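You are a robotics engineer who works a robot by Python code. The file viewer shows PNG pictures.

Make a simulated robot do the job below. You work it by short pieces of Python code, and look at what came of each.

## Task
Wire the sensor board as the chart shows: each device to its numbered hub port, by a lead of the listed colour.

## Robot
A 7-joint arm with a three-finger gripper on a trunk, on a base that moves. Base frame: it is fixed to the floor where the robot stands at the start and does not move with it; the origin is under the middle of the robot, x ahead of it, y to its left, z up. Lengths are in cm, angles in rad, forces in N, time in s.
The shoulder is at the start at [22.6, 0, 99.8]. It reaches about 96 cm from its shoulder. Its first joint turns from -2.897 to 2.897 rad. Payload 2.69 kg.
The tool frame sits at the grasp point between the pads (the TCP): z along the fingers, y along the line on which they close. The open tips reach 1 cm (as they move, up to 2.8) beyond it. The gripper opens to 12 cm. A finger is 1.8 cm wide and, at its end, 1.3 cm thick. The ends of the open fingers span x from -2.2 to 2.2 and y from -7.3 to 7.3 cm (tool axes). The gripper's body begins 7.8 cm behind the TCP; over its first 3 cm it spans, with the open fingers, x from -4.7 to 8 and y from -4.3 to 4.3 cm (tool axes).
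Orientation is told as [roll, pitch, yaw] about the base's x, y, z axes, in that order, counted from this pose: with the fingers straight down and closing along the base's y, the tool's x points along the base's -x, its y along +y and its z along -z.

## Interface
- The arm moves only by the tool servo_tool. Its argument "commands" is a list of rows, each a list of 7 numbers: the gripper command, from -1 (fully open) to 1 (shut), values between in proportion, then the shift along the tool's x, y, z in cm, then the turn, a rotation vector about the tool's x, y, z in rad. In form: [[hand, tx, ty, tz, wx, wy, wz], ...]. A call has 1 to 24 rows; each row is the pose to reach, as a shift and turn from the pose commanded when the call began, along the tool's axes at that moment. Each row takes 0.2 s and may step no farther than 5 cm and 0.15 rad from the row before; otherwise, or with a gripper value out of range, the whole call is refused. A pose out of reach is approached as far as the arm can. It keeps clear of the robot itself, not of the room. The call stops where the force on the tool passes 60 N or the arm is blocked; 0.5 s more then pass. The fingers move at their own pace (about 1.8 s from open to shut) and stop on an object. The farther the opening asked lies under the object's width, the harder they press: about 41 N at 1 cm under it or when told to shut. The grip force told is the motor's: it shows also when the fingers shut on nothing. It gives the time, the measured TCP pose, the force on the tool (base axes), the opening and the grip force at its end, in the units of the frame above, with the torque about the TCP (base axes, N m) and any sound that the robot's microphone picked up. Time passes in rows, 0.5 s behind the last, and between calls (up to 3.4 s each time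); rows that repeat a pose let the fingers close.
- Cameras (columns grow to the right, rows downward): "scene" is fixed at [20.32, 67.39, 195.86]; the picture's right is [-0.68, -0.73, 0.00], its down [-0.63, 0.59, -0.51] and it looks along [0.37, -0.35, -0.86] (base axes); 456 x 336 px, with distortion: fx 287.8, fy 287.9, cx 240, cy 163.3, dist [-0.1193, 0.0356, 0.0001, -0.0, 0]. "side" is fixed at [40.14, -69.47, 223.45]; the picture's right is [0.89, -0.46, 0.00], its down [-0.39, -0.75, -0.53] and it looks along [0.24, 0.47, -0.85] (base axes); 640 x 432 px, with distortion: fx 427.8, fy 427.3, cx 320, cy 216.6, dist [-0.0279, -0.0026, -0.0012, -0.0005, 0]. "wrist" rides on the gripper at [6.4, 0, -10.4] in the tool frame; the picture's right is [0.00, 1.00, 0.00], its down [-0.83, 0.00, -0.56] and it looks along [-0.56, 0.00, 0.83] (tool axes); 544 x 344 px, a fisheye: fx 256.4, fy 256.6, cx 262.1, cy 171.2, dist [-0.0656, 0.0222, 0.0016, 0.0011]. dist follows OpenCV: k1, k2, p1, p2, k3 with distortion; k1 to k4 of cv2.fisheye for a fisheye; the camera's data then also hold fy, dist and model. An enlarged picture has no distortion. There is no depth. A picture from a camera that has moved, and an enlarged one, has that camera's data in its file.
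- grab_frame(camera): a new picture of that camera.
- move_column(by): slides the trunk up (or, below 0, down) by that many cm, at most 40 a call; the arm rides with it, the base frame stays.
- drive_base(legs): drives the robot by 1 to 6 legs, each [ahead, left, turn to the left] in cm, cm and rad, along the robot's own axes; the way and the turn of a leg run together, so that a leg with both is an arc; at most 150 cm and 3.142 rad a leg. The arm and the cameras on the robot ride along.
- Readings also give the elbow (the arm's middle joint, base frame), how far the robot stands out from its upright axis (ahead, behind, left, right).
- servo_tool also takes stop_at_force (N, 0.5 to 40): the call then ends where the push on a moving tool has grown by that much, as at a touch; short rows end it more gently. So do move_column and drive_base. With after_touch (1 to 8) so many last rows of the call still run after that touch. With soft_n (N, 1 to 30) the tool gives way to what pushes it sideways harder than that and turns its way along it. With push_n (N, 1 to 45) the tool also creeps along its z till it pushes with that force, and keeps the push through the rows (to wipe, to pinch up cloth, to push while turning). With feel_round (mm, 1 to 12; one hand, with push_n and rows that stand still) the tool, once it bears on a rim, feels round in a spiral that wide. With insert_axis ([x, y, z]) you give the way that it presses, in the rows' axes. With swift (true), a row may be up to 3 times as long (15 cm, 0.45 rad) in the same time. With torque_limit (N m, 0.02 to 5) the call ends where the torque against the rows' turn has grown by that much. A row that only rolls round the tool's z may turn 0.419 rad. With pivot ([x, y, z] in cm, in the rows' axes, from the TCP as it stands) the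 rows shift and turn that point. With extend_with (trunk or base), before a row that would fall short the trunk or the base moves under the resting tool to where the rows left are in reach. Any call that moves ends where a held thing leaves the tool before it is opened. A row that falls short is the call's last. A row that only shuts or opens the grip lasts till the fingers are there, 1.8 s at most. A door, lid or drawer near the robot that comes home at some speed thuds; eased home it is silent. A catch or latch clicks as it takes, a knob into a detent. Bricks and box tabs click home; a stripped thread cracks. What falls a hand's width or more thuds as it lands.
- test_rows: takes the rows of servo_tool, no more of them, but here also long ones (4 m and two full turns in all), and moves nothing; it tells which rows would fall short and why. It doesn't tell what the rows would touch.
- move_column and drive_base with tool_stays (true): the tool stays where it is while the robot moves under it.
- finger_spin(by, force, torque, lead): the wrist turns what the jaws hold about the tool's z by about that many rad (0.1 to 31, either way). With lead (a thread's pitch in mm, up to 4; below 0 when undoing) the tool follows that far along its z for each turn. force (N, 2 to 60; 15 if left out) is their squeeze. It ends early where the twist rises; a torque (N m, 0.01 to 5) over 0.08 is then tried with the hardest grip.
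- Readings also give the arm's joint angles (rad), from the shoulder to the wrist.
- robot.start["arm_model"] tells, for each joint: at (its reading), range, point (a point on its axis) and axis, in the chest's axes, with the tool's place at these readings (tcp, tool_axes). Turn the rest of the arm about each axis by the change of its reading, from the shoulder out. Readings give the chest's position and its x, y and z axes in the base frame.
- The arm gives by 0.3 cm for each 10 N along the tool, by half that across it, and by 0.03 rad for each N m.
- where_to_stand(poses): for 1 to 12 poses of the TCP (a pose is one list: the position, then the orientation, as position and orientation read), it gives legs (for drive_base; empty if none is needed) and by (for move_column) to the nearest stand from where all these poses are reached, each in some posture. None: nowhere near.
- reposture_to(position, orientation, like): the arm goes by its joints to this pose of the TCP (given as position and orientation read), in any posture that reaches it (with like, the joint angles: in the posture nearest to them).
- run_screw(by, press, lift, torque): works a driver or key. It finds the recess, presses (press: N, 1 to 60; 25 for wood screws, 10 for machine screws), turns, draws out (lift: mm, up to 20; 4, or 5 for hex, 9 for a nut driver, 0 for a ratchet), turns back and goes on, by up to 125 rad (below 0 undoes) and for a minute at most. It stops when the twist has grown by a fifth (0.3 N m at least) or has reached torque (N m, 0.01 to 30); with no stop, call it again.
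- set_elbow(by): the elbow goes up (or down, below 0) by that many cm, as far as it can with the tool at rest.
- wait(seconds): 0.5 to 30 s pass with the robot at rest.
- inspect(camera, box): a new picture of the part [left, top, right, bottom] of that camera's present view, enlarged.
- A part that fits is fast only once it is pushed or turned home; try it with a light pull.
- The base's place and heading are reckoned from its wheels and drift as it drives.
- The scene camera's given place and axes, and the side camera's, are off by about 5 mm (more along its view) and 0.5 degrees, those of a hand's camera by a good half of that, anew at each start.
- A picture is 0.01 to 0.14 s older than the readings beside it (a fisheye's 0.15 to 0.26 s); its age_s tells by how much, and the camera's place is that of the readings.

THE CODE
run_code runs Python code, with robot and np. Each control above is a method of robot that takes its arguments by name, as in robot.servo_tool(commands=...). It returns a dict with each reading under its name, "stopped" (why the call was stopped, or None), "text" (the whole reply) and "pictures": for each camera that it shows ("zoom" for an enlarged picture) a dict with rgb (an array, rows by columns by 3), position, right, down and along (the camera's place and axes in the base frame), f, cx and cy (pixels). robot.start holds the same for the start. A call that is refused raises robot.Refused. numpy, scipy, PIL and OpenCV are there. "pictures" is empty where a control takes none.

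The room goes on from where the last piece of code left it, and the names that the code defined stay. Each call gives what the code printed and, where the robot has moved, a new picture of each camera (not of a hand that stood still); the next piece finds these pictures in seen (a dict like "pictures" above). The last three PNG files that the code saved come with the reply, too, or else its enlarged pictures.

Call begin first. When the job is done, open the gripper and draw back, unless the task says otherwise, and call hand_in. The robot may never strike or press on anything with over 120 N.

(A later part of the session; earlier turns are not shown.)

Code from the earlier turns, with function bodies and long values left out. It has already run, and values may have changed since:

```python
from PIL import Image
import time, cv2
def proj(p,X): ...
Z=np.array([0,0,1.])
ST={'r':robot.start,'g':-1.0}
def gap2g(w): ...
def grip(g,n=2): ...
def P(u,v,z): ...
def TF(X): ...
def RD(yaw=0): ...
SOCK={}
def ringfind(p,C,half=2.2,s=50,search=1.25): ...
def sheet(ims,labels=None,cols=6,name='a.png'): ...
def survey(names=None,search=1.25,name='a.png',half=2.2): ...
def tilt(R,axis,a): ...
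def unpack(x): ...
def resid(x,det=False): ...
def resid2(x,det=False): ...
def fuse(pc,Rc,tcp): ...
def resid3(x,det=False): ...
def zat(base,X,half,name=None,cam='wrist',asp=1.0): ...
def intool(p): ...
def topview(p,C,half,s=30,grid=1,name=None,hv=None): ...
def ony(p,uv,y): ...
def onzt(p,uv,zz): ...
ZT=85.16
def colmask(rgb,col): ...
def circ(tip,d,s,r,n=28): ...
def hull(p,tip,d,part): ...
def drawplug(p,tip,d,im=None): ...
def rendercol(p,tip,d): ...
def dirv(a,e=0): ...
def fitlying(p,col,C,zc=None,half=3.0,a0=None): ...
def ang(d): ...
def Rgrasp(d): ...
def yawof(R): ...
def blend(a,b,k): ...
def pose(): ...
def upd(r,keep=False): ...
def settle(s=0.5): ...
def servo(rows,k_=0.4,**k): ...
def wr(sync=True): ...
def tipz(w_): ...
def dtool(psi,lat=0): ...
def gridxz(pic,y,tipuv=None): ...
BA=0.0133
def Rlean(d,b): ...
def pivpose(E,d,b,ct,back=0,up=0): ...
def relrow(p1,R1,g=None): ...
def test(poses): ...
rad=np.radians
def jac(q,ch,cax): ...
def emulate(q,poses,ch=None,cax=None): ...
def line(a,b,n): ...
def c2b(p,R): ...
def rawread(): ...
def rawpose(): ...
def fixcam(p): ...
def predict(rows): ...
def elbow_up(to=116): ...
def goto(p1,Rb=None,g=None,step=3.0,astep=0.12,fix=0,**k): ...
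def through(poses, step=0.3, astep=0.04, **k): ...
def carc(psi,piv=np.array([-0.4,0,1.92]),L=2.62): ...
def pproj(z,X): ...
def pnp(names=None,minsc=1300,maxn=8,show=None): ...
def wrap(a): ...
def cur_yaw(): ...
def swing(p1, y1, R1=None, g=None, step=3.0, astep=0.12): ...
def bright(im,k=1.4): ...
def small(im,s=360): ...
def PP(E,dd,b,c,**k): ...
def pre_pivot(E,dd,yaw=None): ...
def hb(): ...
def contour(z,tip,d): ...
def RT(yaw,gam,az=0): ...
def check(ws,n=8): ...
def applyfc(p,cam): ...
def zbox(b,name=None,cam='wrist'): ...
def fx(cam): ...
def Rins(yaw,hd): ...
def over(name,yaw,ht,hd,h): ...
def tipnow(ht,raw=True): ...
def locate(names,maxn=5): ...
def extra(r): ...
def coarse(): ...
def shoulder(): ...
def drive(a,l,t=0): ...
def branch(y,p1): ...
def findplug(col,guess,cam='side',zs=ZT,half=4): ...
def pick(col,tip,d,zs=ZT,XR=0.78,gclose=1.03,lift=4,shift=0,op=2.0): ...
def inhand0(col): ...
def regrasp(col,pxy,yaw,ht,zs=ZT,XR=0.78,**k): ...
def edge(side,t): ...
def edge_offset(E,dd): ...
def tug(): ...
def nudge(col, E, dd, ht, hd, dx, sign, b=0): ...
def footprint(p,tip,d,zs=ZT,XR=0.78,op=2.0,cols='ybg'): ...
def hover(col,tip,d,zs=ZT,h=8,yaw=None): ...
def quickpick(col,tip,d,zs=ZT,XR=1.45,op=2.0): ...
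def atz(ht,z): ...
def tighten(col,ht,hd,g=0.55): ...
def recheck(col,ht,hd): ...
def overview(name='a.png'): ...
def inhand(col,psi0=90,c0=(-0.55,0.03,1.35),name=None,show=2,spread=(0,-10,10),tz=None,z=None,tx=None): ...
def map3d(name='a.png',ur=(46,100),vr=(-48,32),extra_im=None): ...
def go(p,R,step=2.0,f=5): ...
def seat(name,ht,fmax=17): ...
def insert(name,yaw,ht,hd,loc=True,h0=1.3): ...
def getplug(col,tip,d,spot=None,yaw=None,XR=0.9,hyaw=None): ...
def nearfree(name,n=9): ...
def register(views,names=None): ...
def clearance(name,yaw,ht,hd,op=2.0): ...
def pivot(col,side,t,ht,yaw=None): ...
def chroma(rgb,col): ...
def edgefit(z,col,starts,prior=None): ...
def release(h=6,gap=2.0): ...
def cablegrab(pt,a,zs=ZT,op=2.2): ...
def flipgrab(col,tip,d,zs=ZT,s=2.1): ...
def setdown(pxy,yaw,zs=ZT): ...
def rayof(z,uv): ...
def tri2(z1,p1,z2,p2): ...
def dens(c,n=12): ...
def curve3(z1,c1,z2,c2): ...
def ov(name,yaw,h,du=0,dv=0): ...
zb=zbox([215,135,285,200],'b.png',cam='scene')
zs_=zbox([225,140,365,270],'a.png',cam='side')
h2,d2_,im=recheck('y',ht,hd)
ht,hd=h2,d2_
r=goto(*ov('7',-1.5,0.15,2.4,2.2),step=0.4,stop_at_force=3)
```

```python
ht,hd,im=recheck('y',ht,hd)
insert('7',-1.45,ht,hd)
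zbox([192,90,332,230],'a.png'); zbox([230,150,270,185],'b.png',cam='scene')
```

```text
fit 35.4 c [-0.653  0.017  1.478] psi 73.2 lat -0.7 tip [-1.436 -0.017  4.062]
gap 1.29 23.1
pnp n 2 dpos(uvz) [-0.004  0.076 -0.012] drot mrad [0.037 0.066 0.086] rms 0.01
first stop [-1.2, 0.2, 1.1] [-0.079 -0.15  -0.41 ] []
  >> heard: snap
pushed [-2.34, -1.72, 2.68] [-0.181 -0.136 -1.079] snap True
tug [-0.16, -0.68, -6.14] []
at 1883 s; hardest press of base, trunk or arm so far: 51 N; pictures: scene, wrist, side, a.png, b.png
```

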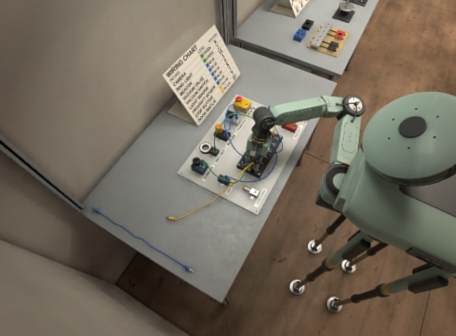

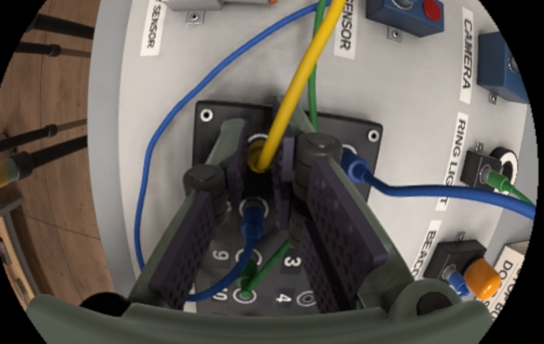

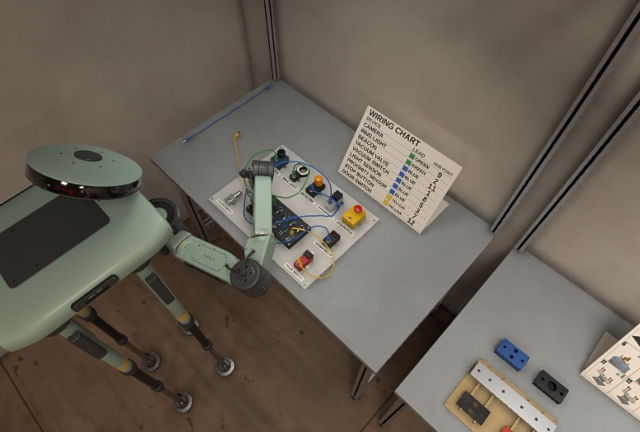

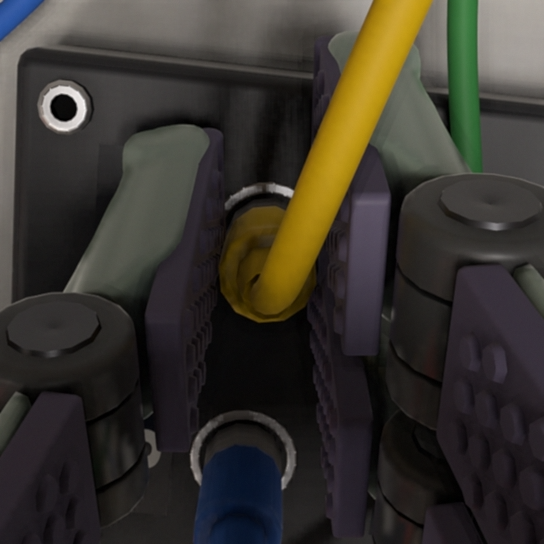

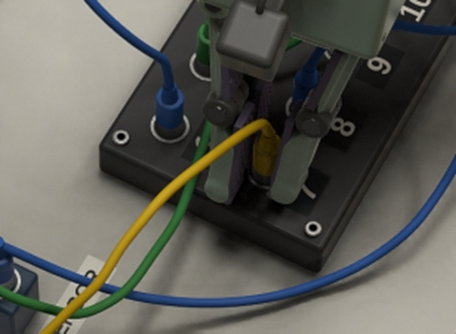

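```python
p,R=pose(); dn=R.T@(-Z)
r=servo([[ST['g'],*(dn*0.08*k),0,0,0] for k in range(1,7)],stop_at_force=9); r=settle(); print(r['mean force'],TF(tipnow(ht)-SOCK['7']),extra(r))
f=max(r['mean force'][2],0); servo([[ST['g'],*(-dn*f*0.043),0,0,0]]*2,k_=0)
release(h=7,gap=2.1)
go(P(62,0,108),RD(-1.5),step=1.5,f=3); settle()
tip,d=findplug('y',P(82,37,ZT+.65),cam='side',half=6)
tip2,d2=findplug('y',P(82,37,ZT+.65),cam='scene',half=6)
zbox([140,130,280,250],'a.png',cam='scene')
```

```text
[-0.14, 0.21, 0.06] [-0.179 -0.128 -1.079] []
released [0.3, 0.5, -0.3]
find [78.963 38.722 85.81 ] 1.0 -1.0
find [85.855 39.265 85.81 ] 0.31 0.9
at 1895 s; hardest press of base, trunk or arm so far: 51 N; pictures: scene, wrist, side, a.png
```

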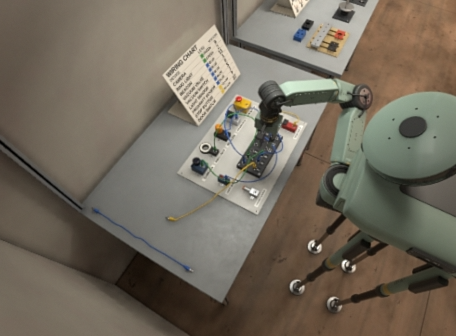

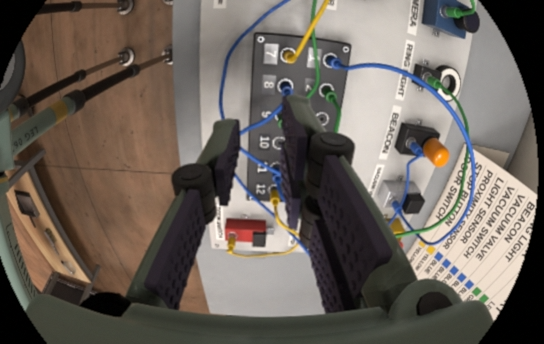

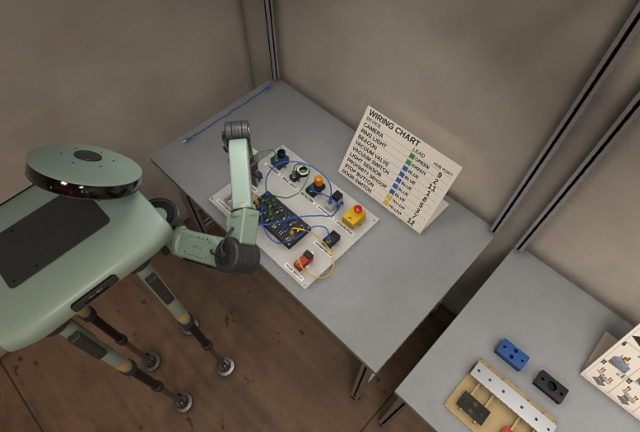

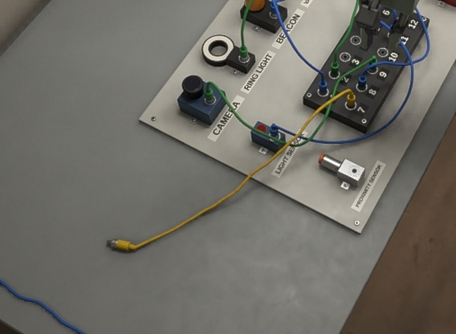

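```python
go(P(72,25,108),RD(-0.6),step=2.0,f=4)
goto(P(82,38,104),RD(0.31))
ht,hd=getplug('y',tip2,d2,hyaw=0.31,XR=0.92)
```

```text
hover [85.85 39.2  85.81] 0.295 0.94 {'rear': 0.0, 'front': 0.0, 'thumb': 0.0} q7 -2.264
touch at 2.53 [0.3, -0.2, 0.4] True
 at table: ex 0.04 ey 0.19 dang 0.00 q 0.90
closed 1.28 7.9 [-0.1, 1.1, 4.0]
lifted 1.28 8.2 [0.4, 0.4, -0.5]
  flat fit 45.2 c [-0.025  0.     1.983] psi 0.8 tip [-2.725 -0.008  2.02 ]
at 1923 s; hardest press of base, trunk or arm so far: 51 N; pictures: scene, wrist, side, a.png
```

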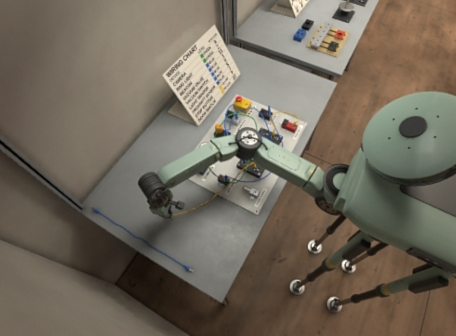

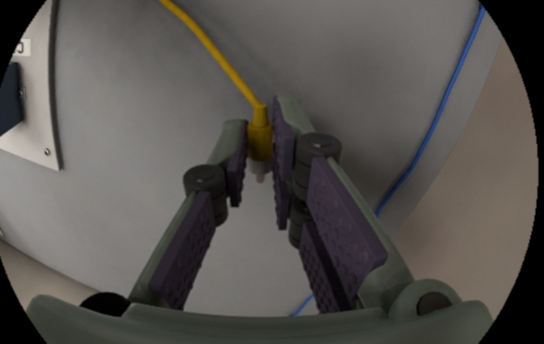

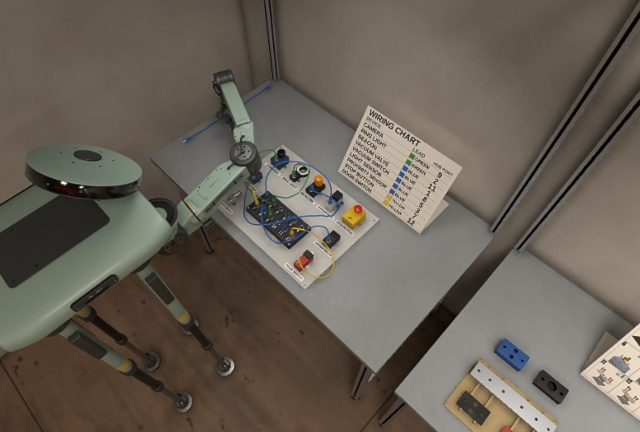

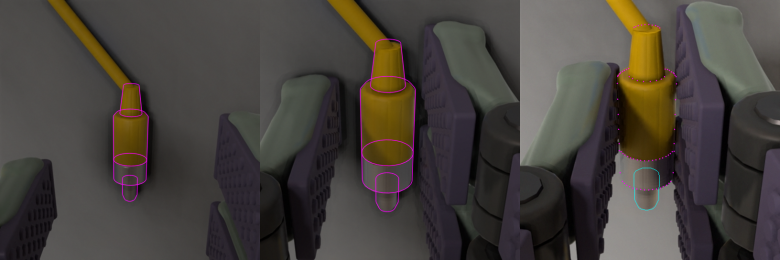

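```python
r=goto(P(79,35,97),RD(0.5),step=0.8,astep=0.04); print(r['finger_gap'],r['gripper_force'],r['force'])
r=goto(P(66,31,103),RD(0.7),step=0.8,astep=0.04); print(r['finger_gap'],r['gripper_force'],r['force'])
r=goto(P(55,24,104),RD(0.6),step=0.8,astep=0.04); print(r['finger_gap'],r['gripper_force'],r['force'])
settle(); Image.fromarray(wr()['rgb']).save('a.png'); zbox([195,150,285,230],'b.png',cam='scene'); zbox([150,120,260,210],'c.png',cam='side')
```

```text
1.28 7.9 [-0.9, 0.0, 0.1]
1.28 7.7 [-0.6, 0.1, 0.1]
1.28 8.0 [-0.2, 0.4, 0.3]
at 1935 s; hardest press of base, trunk or arm so far: 51 N; pictures: scene, wrist, side, a.png, b.png, c.png
```

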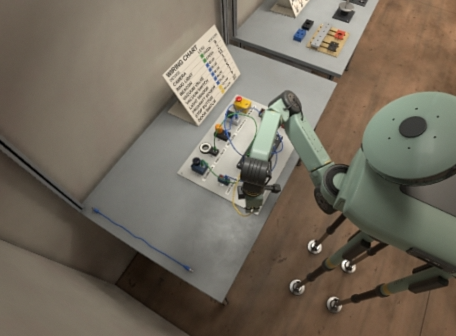

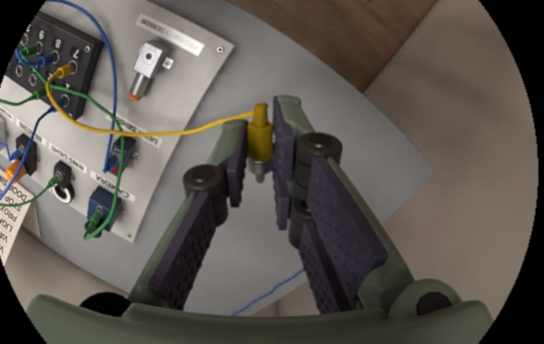

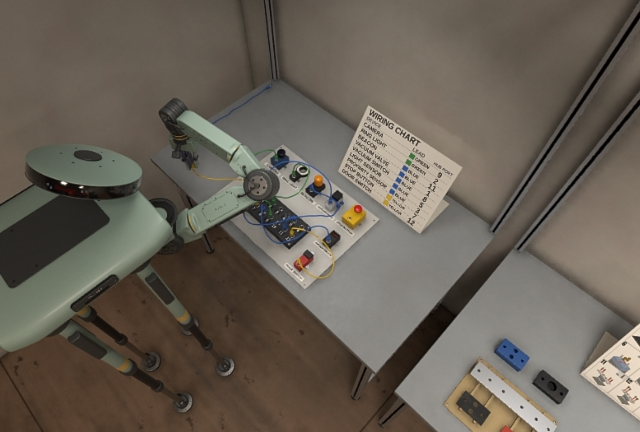

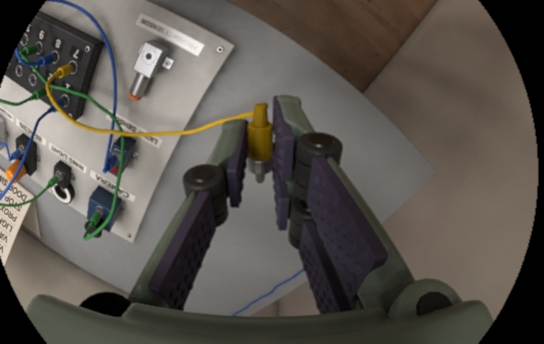

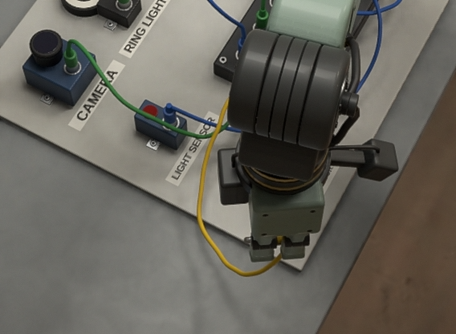

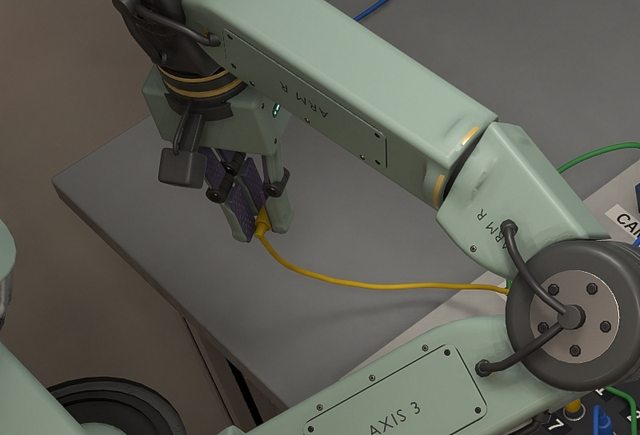

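```python
swing(P(55,26,104),-2.7,step=0.8,astep=0.07); r=settle(); a=wr()['rgb']
r=goto(P(56,26,96),RD(-2.7),step=0.7); settle(); b=wr()['rgb']
r=goto(P(56,25,91.5),RD(-2.7),step=0.6); r=settle(); print(r['finger_gap'],r['gripper_force'],r['force'])
Image.fromarray(np.vstack([a,b])).save('a.png'); zbox([185,140,285,230],'b.png',cam='scene')
```

```text
1.28 8.3 [0.7, -0.2, -0.5]
at 1953 s; hardest press of base, trunk or arm so far: 51 N; pictures: scene, wrist, side, a.png, b.png
```

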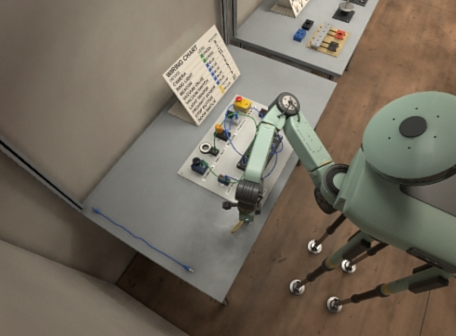

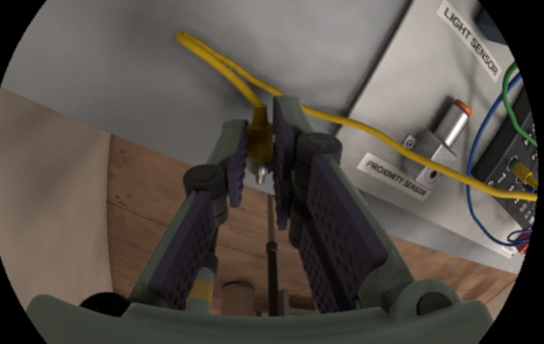

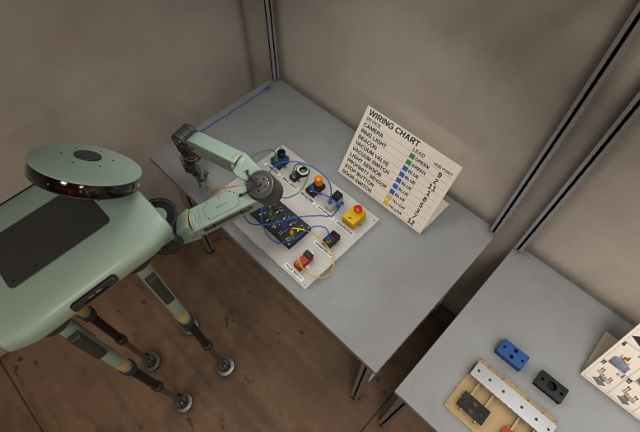

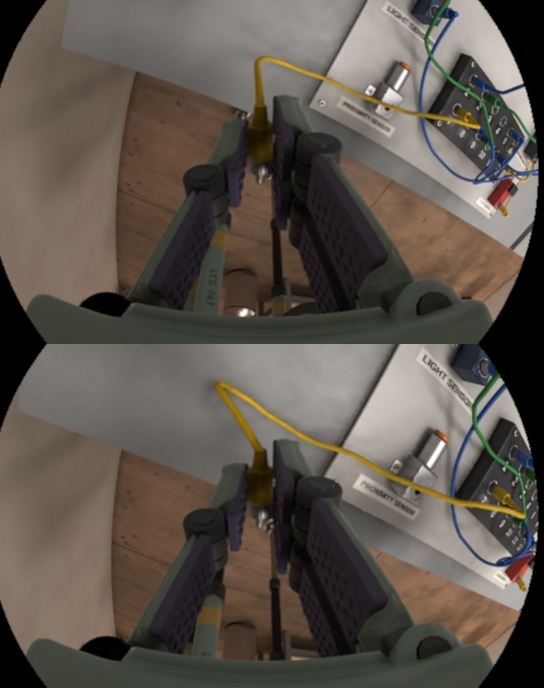

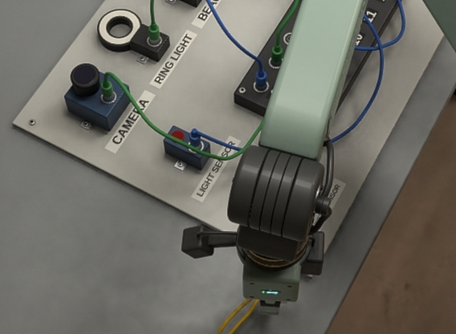

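```python
goto(P(62,30,100),RD(-2.9),step=0.8,astep=0.05)
goto(P(72,30,97),RD(-3.2),step=0.8,astep=0.05)
goto(P(70,31,90.5),RD(-3.0),step=0.7,astep=0.05); settle(); a=wr()['rgb']; zbox([175,140,285,240],'b.png',cam='scene')
goto(P(60,28,90),RD(-2.5),step=0.7,astep=0.05); r=settle(); b=wr()['rgb']; print(r['finger_gap'],r['gripper_force'],r['force'])
Image.fromarray(np.vstack([a,b])).save('a.png'); zbox([175,140,285,240],'c.png',cam='scene')
```

```text
1.28 7.8 [-0.1, 0.2, -0.1]
at 1968 s; hardest press of base, trunk or arm so far: 51 N; pictures: scene, wrist, side, b.png, a.png, c.png
```

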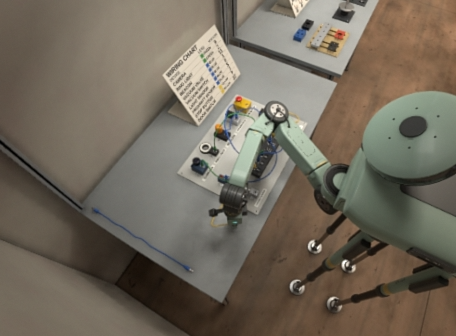

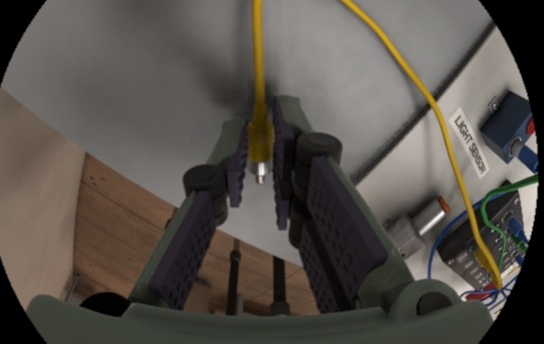

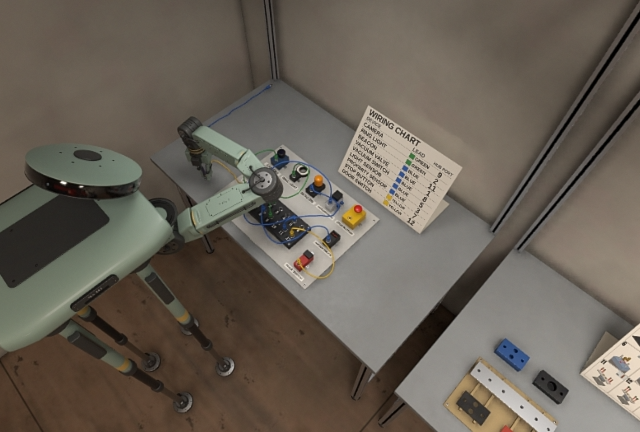

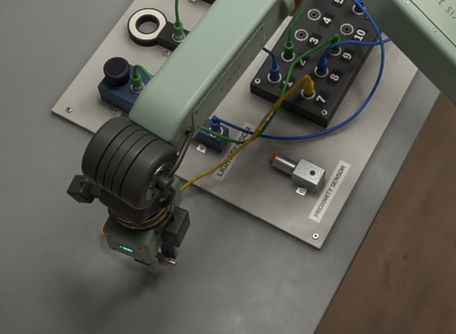

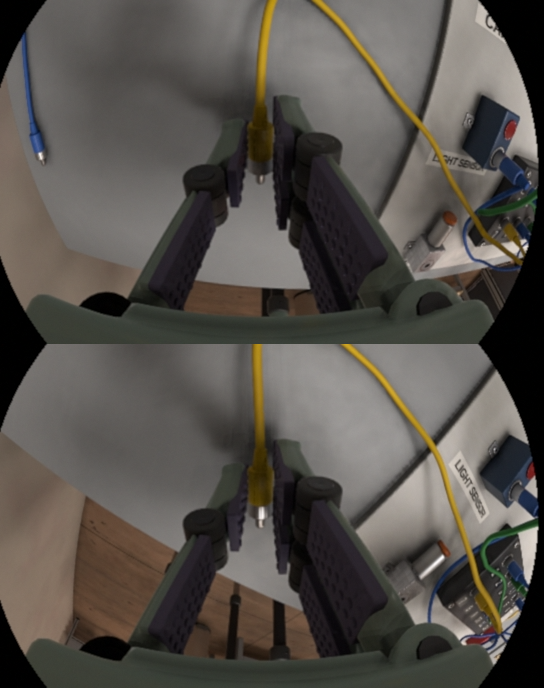

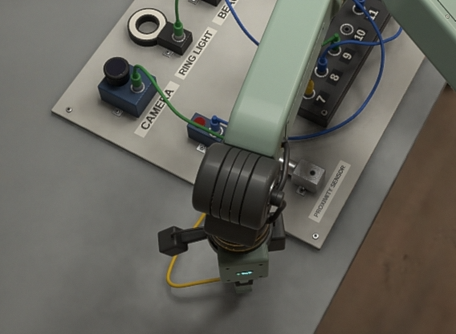

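```python
goto(P(59,24,91),RD(-1.57+BA),step=0.6,astep=0.06); settle(); Image.fromarray(wr()['rgb']).save('b.png')
ht,hd,im=inhand0('y')
ht,hd=pivot('y','L',59,ht,yaw=-1.57+BA)
```

```text
flat fit 48.4 c [-0.068 -0.002  1.97 ] psi -1.4 tip [-2.767 -0.025  1.902]
edge off 0.02 strength 0.15 elbow 113.16
  fit 31.9 c [-0.425  0.081  1.452] psi 61.0 lat 3.8 tip [-1.73   0.262  3.809]
xe -0.95 target 79 dx 0.36
forces [[-2.7, 7.4, 0.7], [-2.8, 3.1, 0.6], [-0.7, 2.1, 1.3], [-0.6, 0.2, -0.8]] 1.28 9.2
  fit 27.7 c [-0.981  0.006  1.375] psi 101.1 lat 0.5 tip [-0.459  0.028  4.024]
at 1995 s; hardest press of base, trunk or arm so far: 51 N; pictures: scene, wrist, side, b.png, a.png
```

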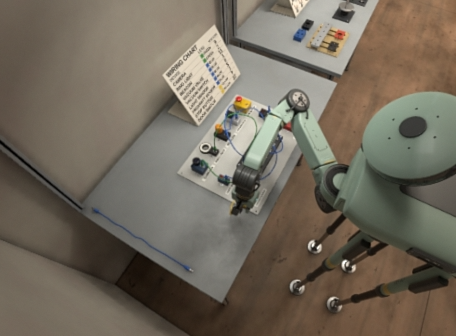

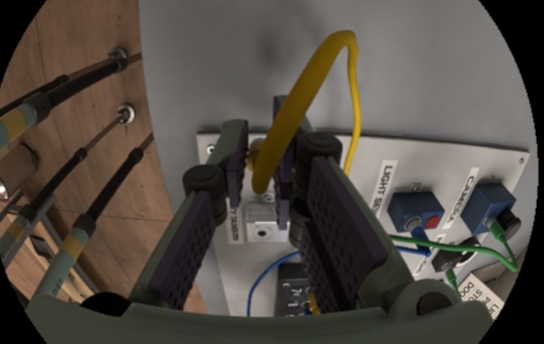

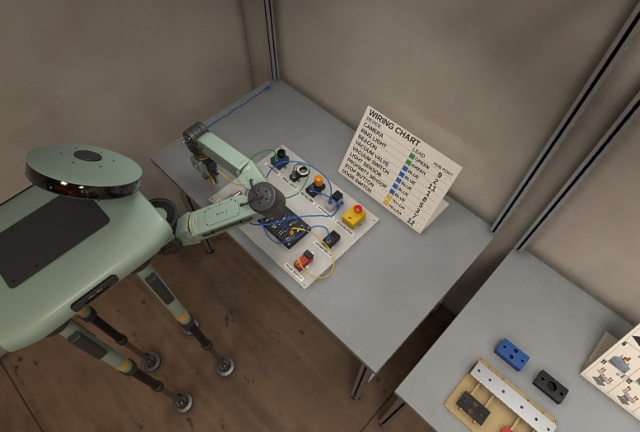

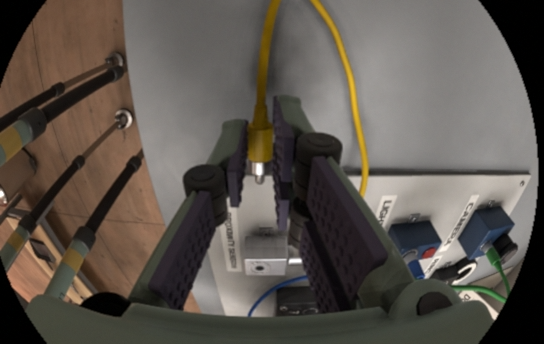

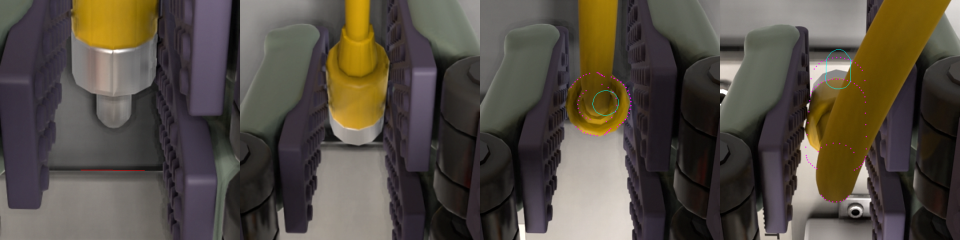

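```python
r=grip(gap2g(0.45),3); settle(); print(ST['r']['finger_gap'],ST['r']['gripper_force'])
go(P(58,21,100),RD(-1.57),step=1.2,f=4)
go(P(56,18,104),RD(-0.9),step=1.2,f=4); settle()
ht,hd,im=inhand('y',79,(-0.73,0.02,1.42),tz=4.05,show=3,spread=(0,-5,5)); Image.fromarray(im).save('a.png')
```

```text
1.28 28.3
  fit 44.3 c [-0.732  0.02   1.416] psi 77.3 lat -0.2 tip [-1.327  0.009  4.05 ]
  fit 44.3 c [-0.733  0.02   1.418] psi 77.3 lat -0.3 tip [-1.328  0.008  4.052]
  fit 44.3 c [-0.734  0.02   1.418] psi 77.3 lat -0.3 tip [-1.328  0.008  4.052]
at 2002 s; hardest press of base, trunk or arm so far: 51 N; pictures: scene, wrist, side, a.png
```

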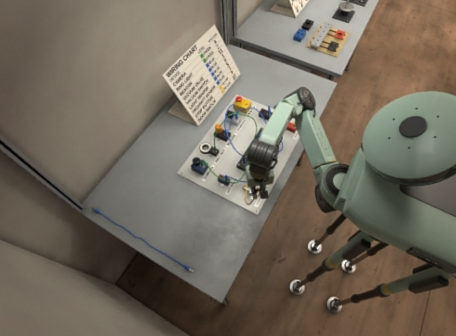

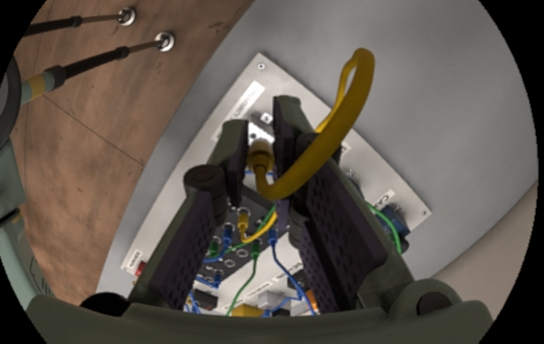

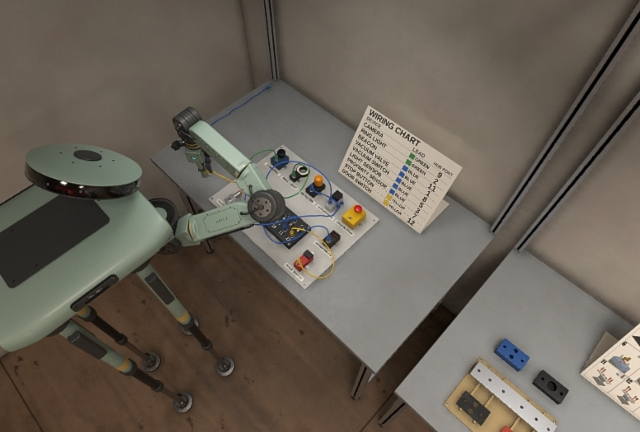

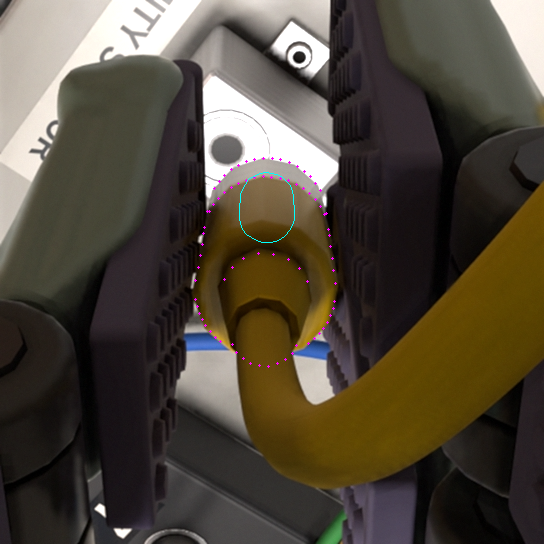

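```python
for y in (-1.0,-0.7,-0.5,-0.35,-0.2): print(y,clearance('stop',y,ht,hd))
go(P(57,10,114),RD(-1.4),step=1.5,f=3)
go(P(56,-4,115),RD(-1.6),step=1.5,f=3)
go(P(61,-20,111),RD(-1.6),step=1.5,f=3); settle()
check([(P(72,-28,107),RD(-1.2)),ov('stop',-0.4,9,-4,0),ov('stop',-0.4,4.5),ov('stop',-0.4,-1)])
h2,d2_,im=recheck('y',ht,hd)
zbox([225,140,375,280],'b.png',cam='side'); zbox([195,85,315,205],'c.png',cam='scene'); Image.fromarray(im).save('a.png')
```

```text
-1.0 (0.09, 'mush')
-0.7 (0.38, 'mush')
-0.5 (0.78, 'mush')
-0.35 (1.05, 'mush')
-0.2 (1.23, 'mush')
  >> out of reach, approached as far as the arm can: row 7 (row 7: the arm would meet the robot's body; short by 1.5 cm and 0.017 rad)
SHORT 5.78628510180016 0.08347741892631062 [1.393, 1.99, -0.702, 2.063, -0.716, 2.009, -0.545]
  >> out of reach, approached as far as the arm can: row 1 (row 1: the arm would meet the robot's body; short by 1.4 cm and 0.0 rad)
SHORT 22.338056631440406 0.08347741892631062 [1.393, 1.988, -0.702, 2.061, -0.717, 2.011, -0.546]
0 q [ 1.44  1.85 -1.17  1.41 -1.33  2.   -1.85] elb [ 39. -27. 115.] minz 115 err 0.00 wrist [ 72. -28. 131.]
1 q [ 1.06  1.96 -1.6   0.89 -1.17  2.01 -2.85] elb [ 51. -21. 117.] minz 115 err 0.00 wrist [ 85. -29. 126.]
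2 q [ 0.92  1.89 -1.66  0.71 -1.24  1.97 -2.91] elb [ 55. -19. 114.] minz 114 err 0.01 wrist [ 89. -29. 122.]
3 q [ 0.97  1.82 -1.67  0.83 -1.25  1.88 -2.86] elb [ 54. -21. 112.] minz 112 err 0.01 wrist [ 89. -29. 116.]
  fit 43.4 c [-0.711  0.016  1.391] psi 77.1 lat -0.1 tip [-1.315  0.01   4.023]
gap 1.28 27.9
at 2013 s; hardest press of base, trunk or arm so far: 51 N; pictures: scene, wrist, side, b.png, c.png, a.png
```

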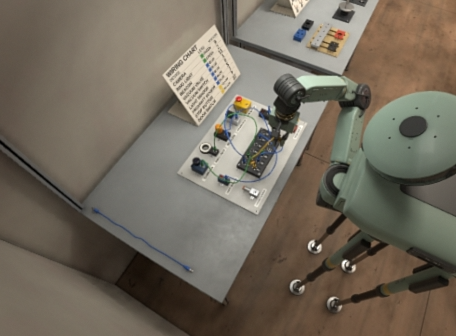

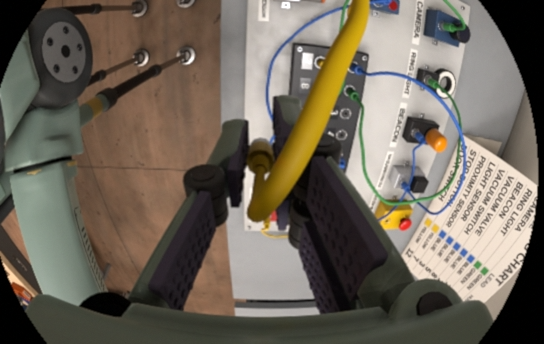

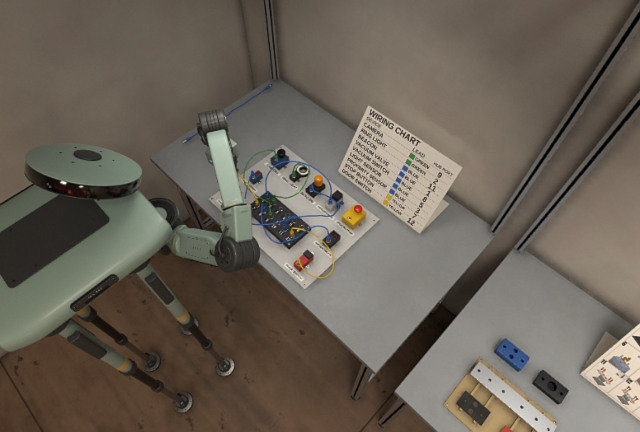

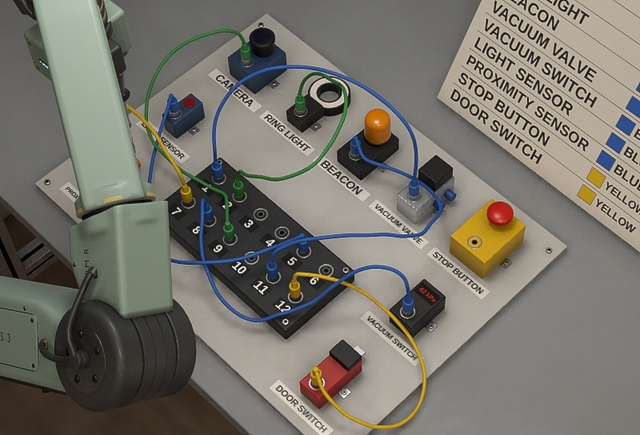

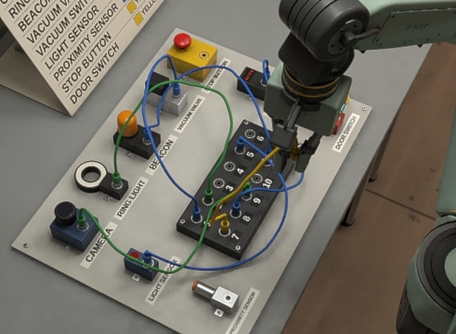

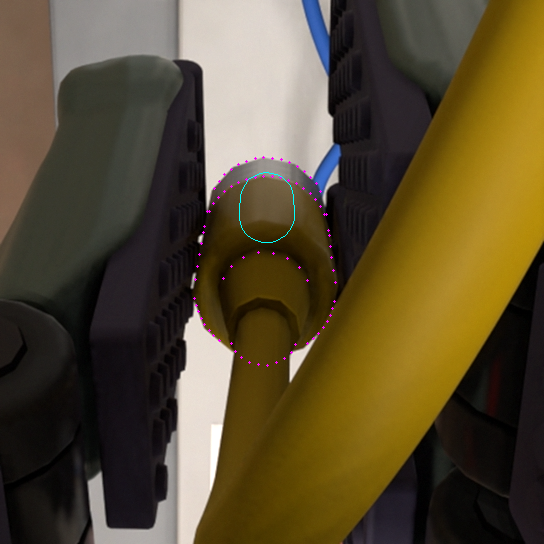

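```python
r=settle(); print(TF(pose()[0]),TF(rawpose()[0]),r['joint angles'],r['elbow'],r['force'])
ws=[(P(66,0,114),RD(-1.5)),(P(72,-12,112),RD(-1.4)),(P(77,-23,108),RD(-1.1)),ov('stop',-0.4,9,-3,0),ov('stop',-0.4,4.5),ov('stop',-0.4,-1)]
check(ws); print(test(ws))
```

```text
[ 56.555   1.584 114.654] [ 56.555   1.584 114.654] [1.393, 1.988, -0.702, 2.061, -0.717, 2.011, -0.546] [45.38, -11.23, 120.49] [-0.2, -0.5, 0.3]
0 q [ 1.26  2.   -0.91  1.85 -0.91  2.01 -0.73] elb [ 44. -23. 120.] minz 120 err 0.00 wrist [ 66.  -0. 138.]
1 q [ 1.33  1.97 -1.07  1.62 -1.1   2.01 -1.24] elb [ 43. -25. 119.] minz 119 err 0.00 wrist [ 72. -12. 136.]
2 q [ 1.28  1.88 -1.19  1.33 -1.33  2.   -1.86] elb [ 45. -25. 116.] minz 116 err 0.00 wrist [ 77. -23. 132.]
3 q [ 1.01  1.97 -1.63  0.82 -1.17  2.01 -2.88] elb [ 52. -20. 117.] minz 116 err 0.00 wrist [ 86. -29. 126.]
4 q [ 0.92  1.89 -1.68  0.71 -1.22  1.96 -2.92] elb [ 55. -19. 114.] minz 114 err 0.01 wrist [ 89. -29. 122.]
5 q [ 0.97  1.83 -1.69  0.83 -1.23  1.87 -2.86] elb [ 54. -21. 112.] minz 112 err 0.01 wrist [ 89. -29. 116.]
every row is in reach
at 2013 s; hardest press of base, trunk or arm so far: 51 N; pictures: scene, wrist, side
```

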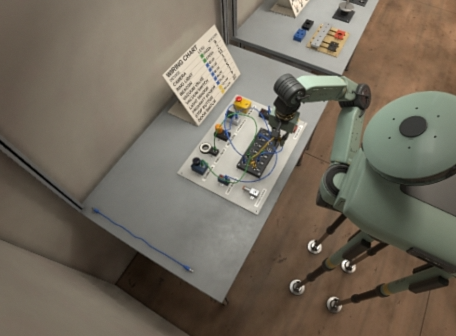

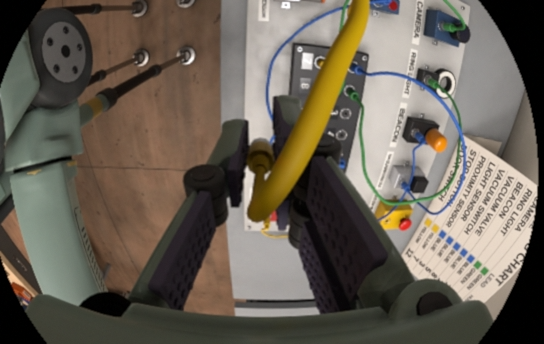

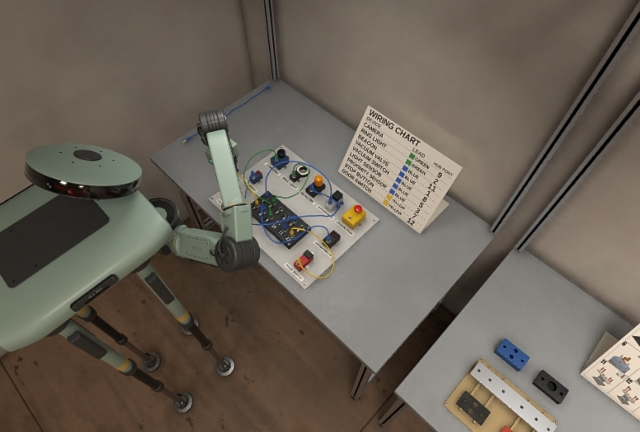

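```python
for w_ in ws[:3]:
    r=go(*w_,step=1.5,f=3); print(TF(pose()[0]),r['force'],r['joint angles'][0])
settle(); zbox([225,140,375,280],'b.png',cam='side'); zbox([195,85,315,205],'c.png',cam='scene')
```

```text
[ 66.      0.128 113.91 ] [0.0, -0.9, 0.1] 1.239
[ 71.975 -11.951 111.906] [0.6, 0.3, -0.2] 1.325
[ 76.964 -22.999 107.982] [0.8, -0.2, 0.7] 1.302
at 2030 s; hardest press of base, trunk or arm so far: 51 N; pictures: scene, wrist, side, b.png, c.png
```

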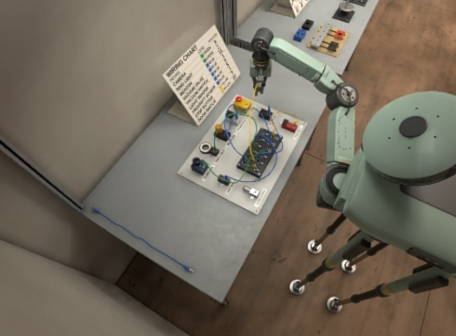

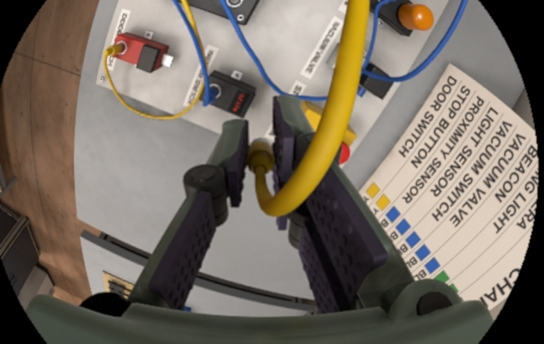

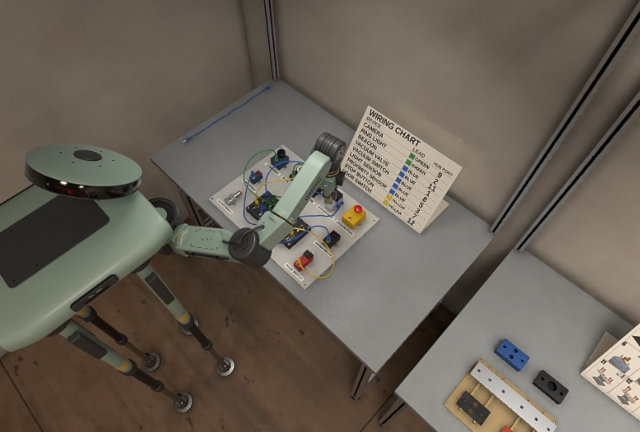

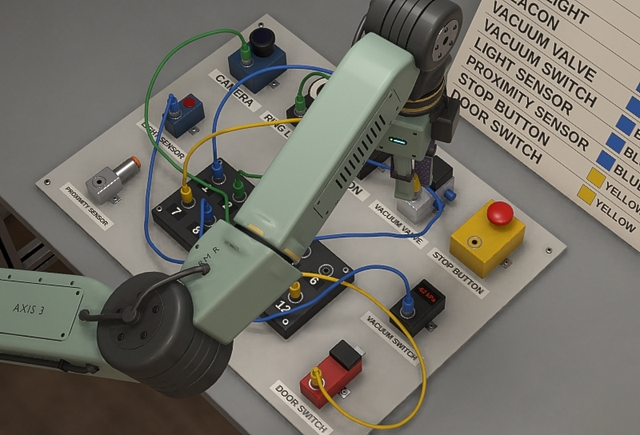

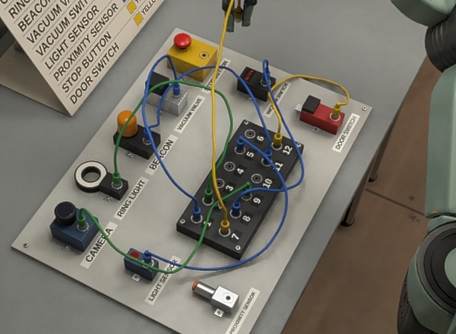

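```python
go(*ov('stop',-0.4,9,-3,0),step=1.5,f=3)
r=go(*ov('stop',-0.4,4.5),step=1.0,f=3); r=settle(); print(r['mean force'],r['joint angles'])
ht,hd,im=recheck('y',ht,hd)
o=locate(['stop','6','4','3','10'],maxn=4)
z=zbox([222,95,302,175]); im2=bright(z['rgb']).copy()
a=np.linspace(0,6.28,40)
for r_ in (0.3,0.9):
    for u_ in proj(z,SOCK['stop']+r_*np.c_[np.cos(a),np.sin(a),0*a]): cv2.circle(im2,(int(u_[0]),int(u_[1])),1,(255,0,255),-1)
sheet([im,im2]); print(clearance('stop',-0.4,ht,hd))
Xc,sc,_=ringfind(zat(wr(),SOCK['stop'],2.4),SOCK['stop'],half=2.0,search=1.0); print('ring off',TF(Xc-SOCK['stop']),sc)
```

```text
[-0.4, 0.18, 0.36] [0.918, 1.883, -1.648, 0.709, -1.253, 1.97, -2.913]
  fit 22.8 c [-0.677  0.021  1.326] psi 77.2 lat 1.6 tip [-1.276  0.098  3.958]
gap 1.28 27.8
too few
(0.91, 'mush')
ring off [-0.036 -0.065  0.   ] 1583.96337890625
at 2037 s; hardest press of base, trunk or arm so far: 51 N; pictures: scene, wrist, side, a.png
```

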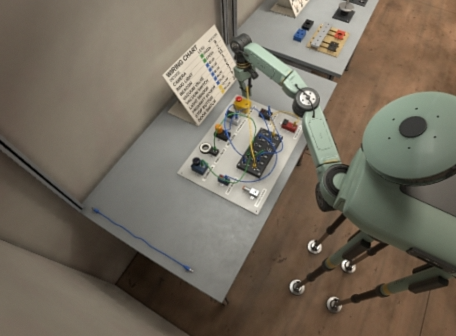

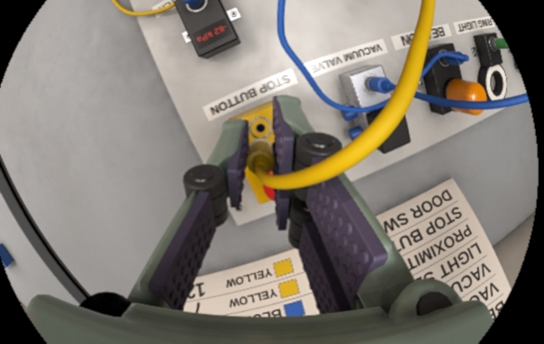

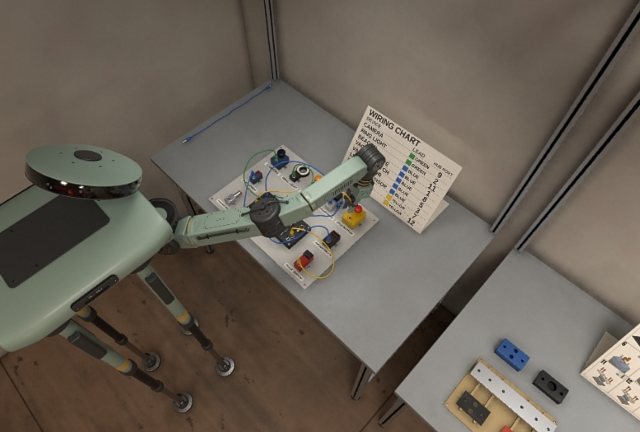

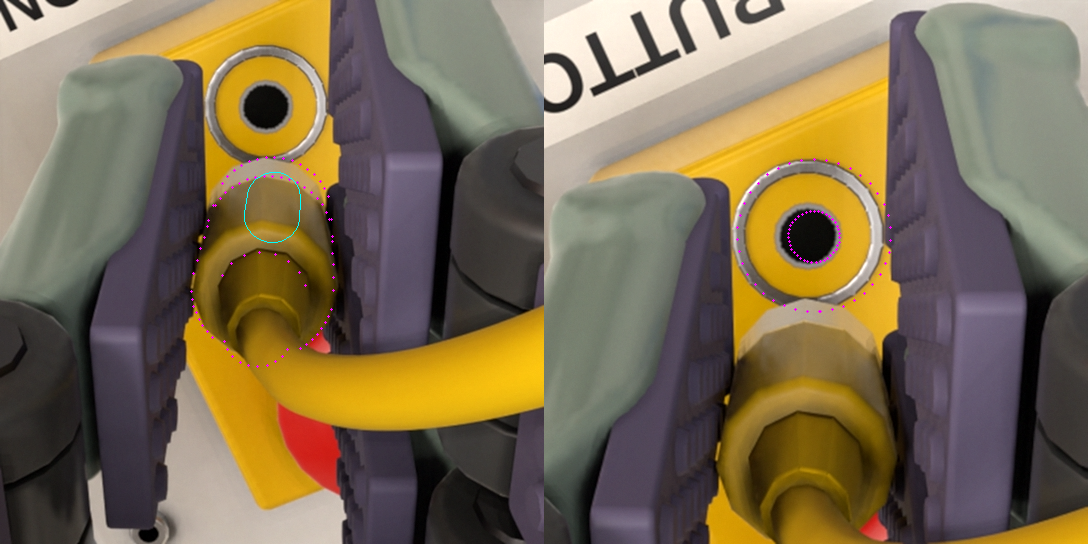

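```python
ht=np.array([-1.32,0.01,4.04]); ps=rad(77.2); hd=np.array([-np.cos(ps),0,np.sin(ps)])
SOCK['stop']=Xc.copy()
go(*ov('stop',-0.36,2.0),step=0.8,f=3); settle(); zbox([330,190,380,235],'c.png',cam='side')
insert('stop',-0.36,ht,hd,loc=False)
zbox([192,90,332,230],'a.png'); zbox([330,190,380,235],'b.png',cam='side')
```

```text
first stop [-3.4, 1.6, 0.3] [-0.13  -0.017 -0.649] []
  >> heard: snap
pushed [-0.57, 2.33, 9.07] [-0.043 -0.026 -1.217] snap True
tug [0.12, 3.43, -0.76] []
at 2049 s; hardest press of base, trunk or arm so far: 51 N; pictures: scene, wrist, side, c.png, a.png, b.png
```

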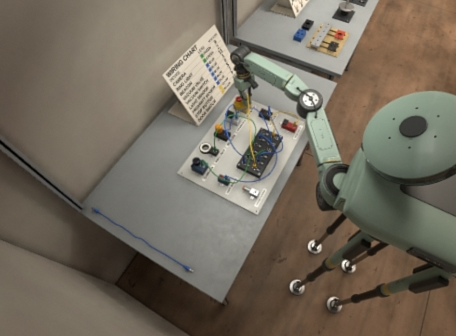

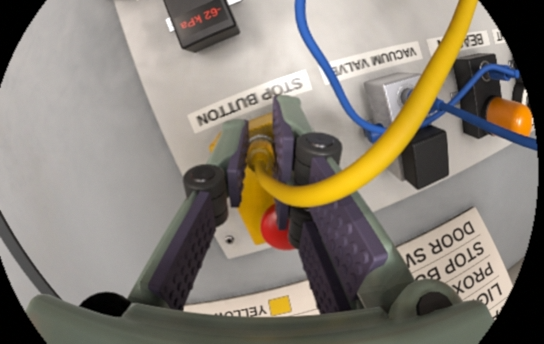

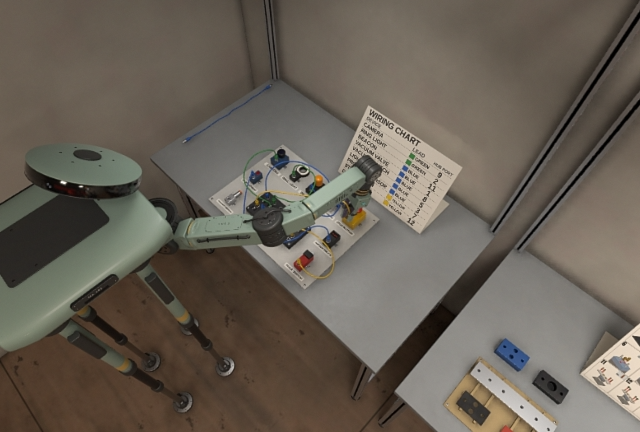

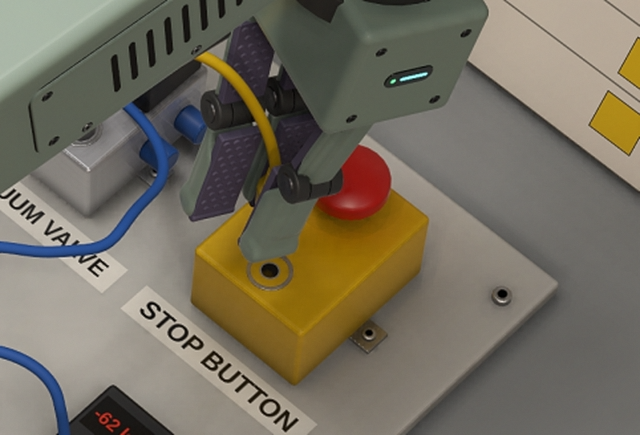

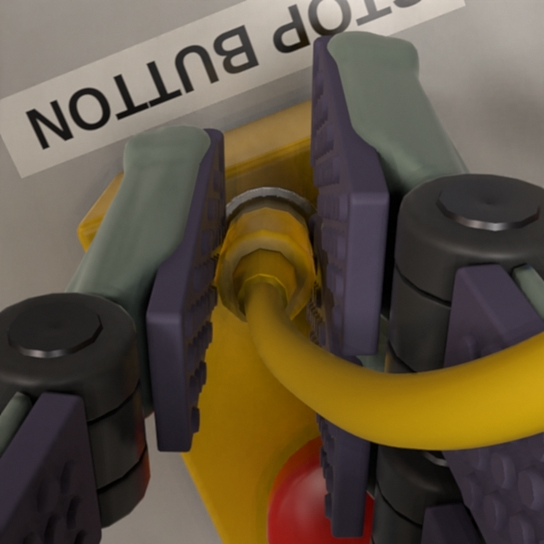

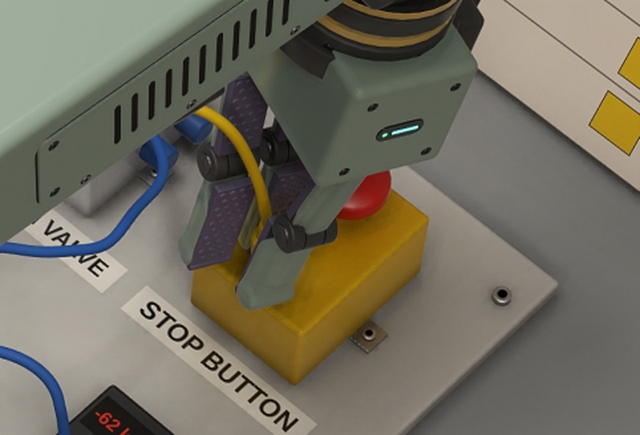

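```python
p,R=pose(); up=R.T@Z
r=servo([[ST['g'],*(up*0.22),0,0,0]]*4,k_=0); print(r.get('mean force'),TF(tipnow(ht)-SOCK['stop']),extra(r))
r=servo([[ST['g'],*(-up*0.1),0,0,0]]*2,k_=0)
r=grip(gap2g(2.0),3); upd(r)
go(*ov('stop',-0.36,1.6),step=0.8,f=3.5)
go(*ov('stop',-1.1,2.4),step=0.8,f=3.5); settle(); a=wr()['rgb']; Image.fromarray(a).save('a.png')
go(*ov('stop',-1.15,9),step=1.0,f=3); settle()
zbox([320,180,390,240],'b.png',cam='side')
```

```text
[0.44, 3.5, -0.17] [-0.037 -0.029 -1.217] []
at 2059 s; hardest press of base, trunk or arm so far: 51 N; pictures: scene, wrist, side, a.png, b.png
```

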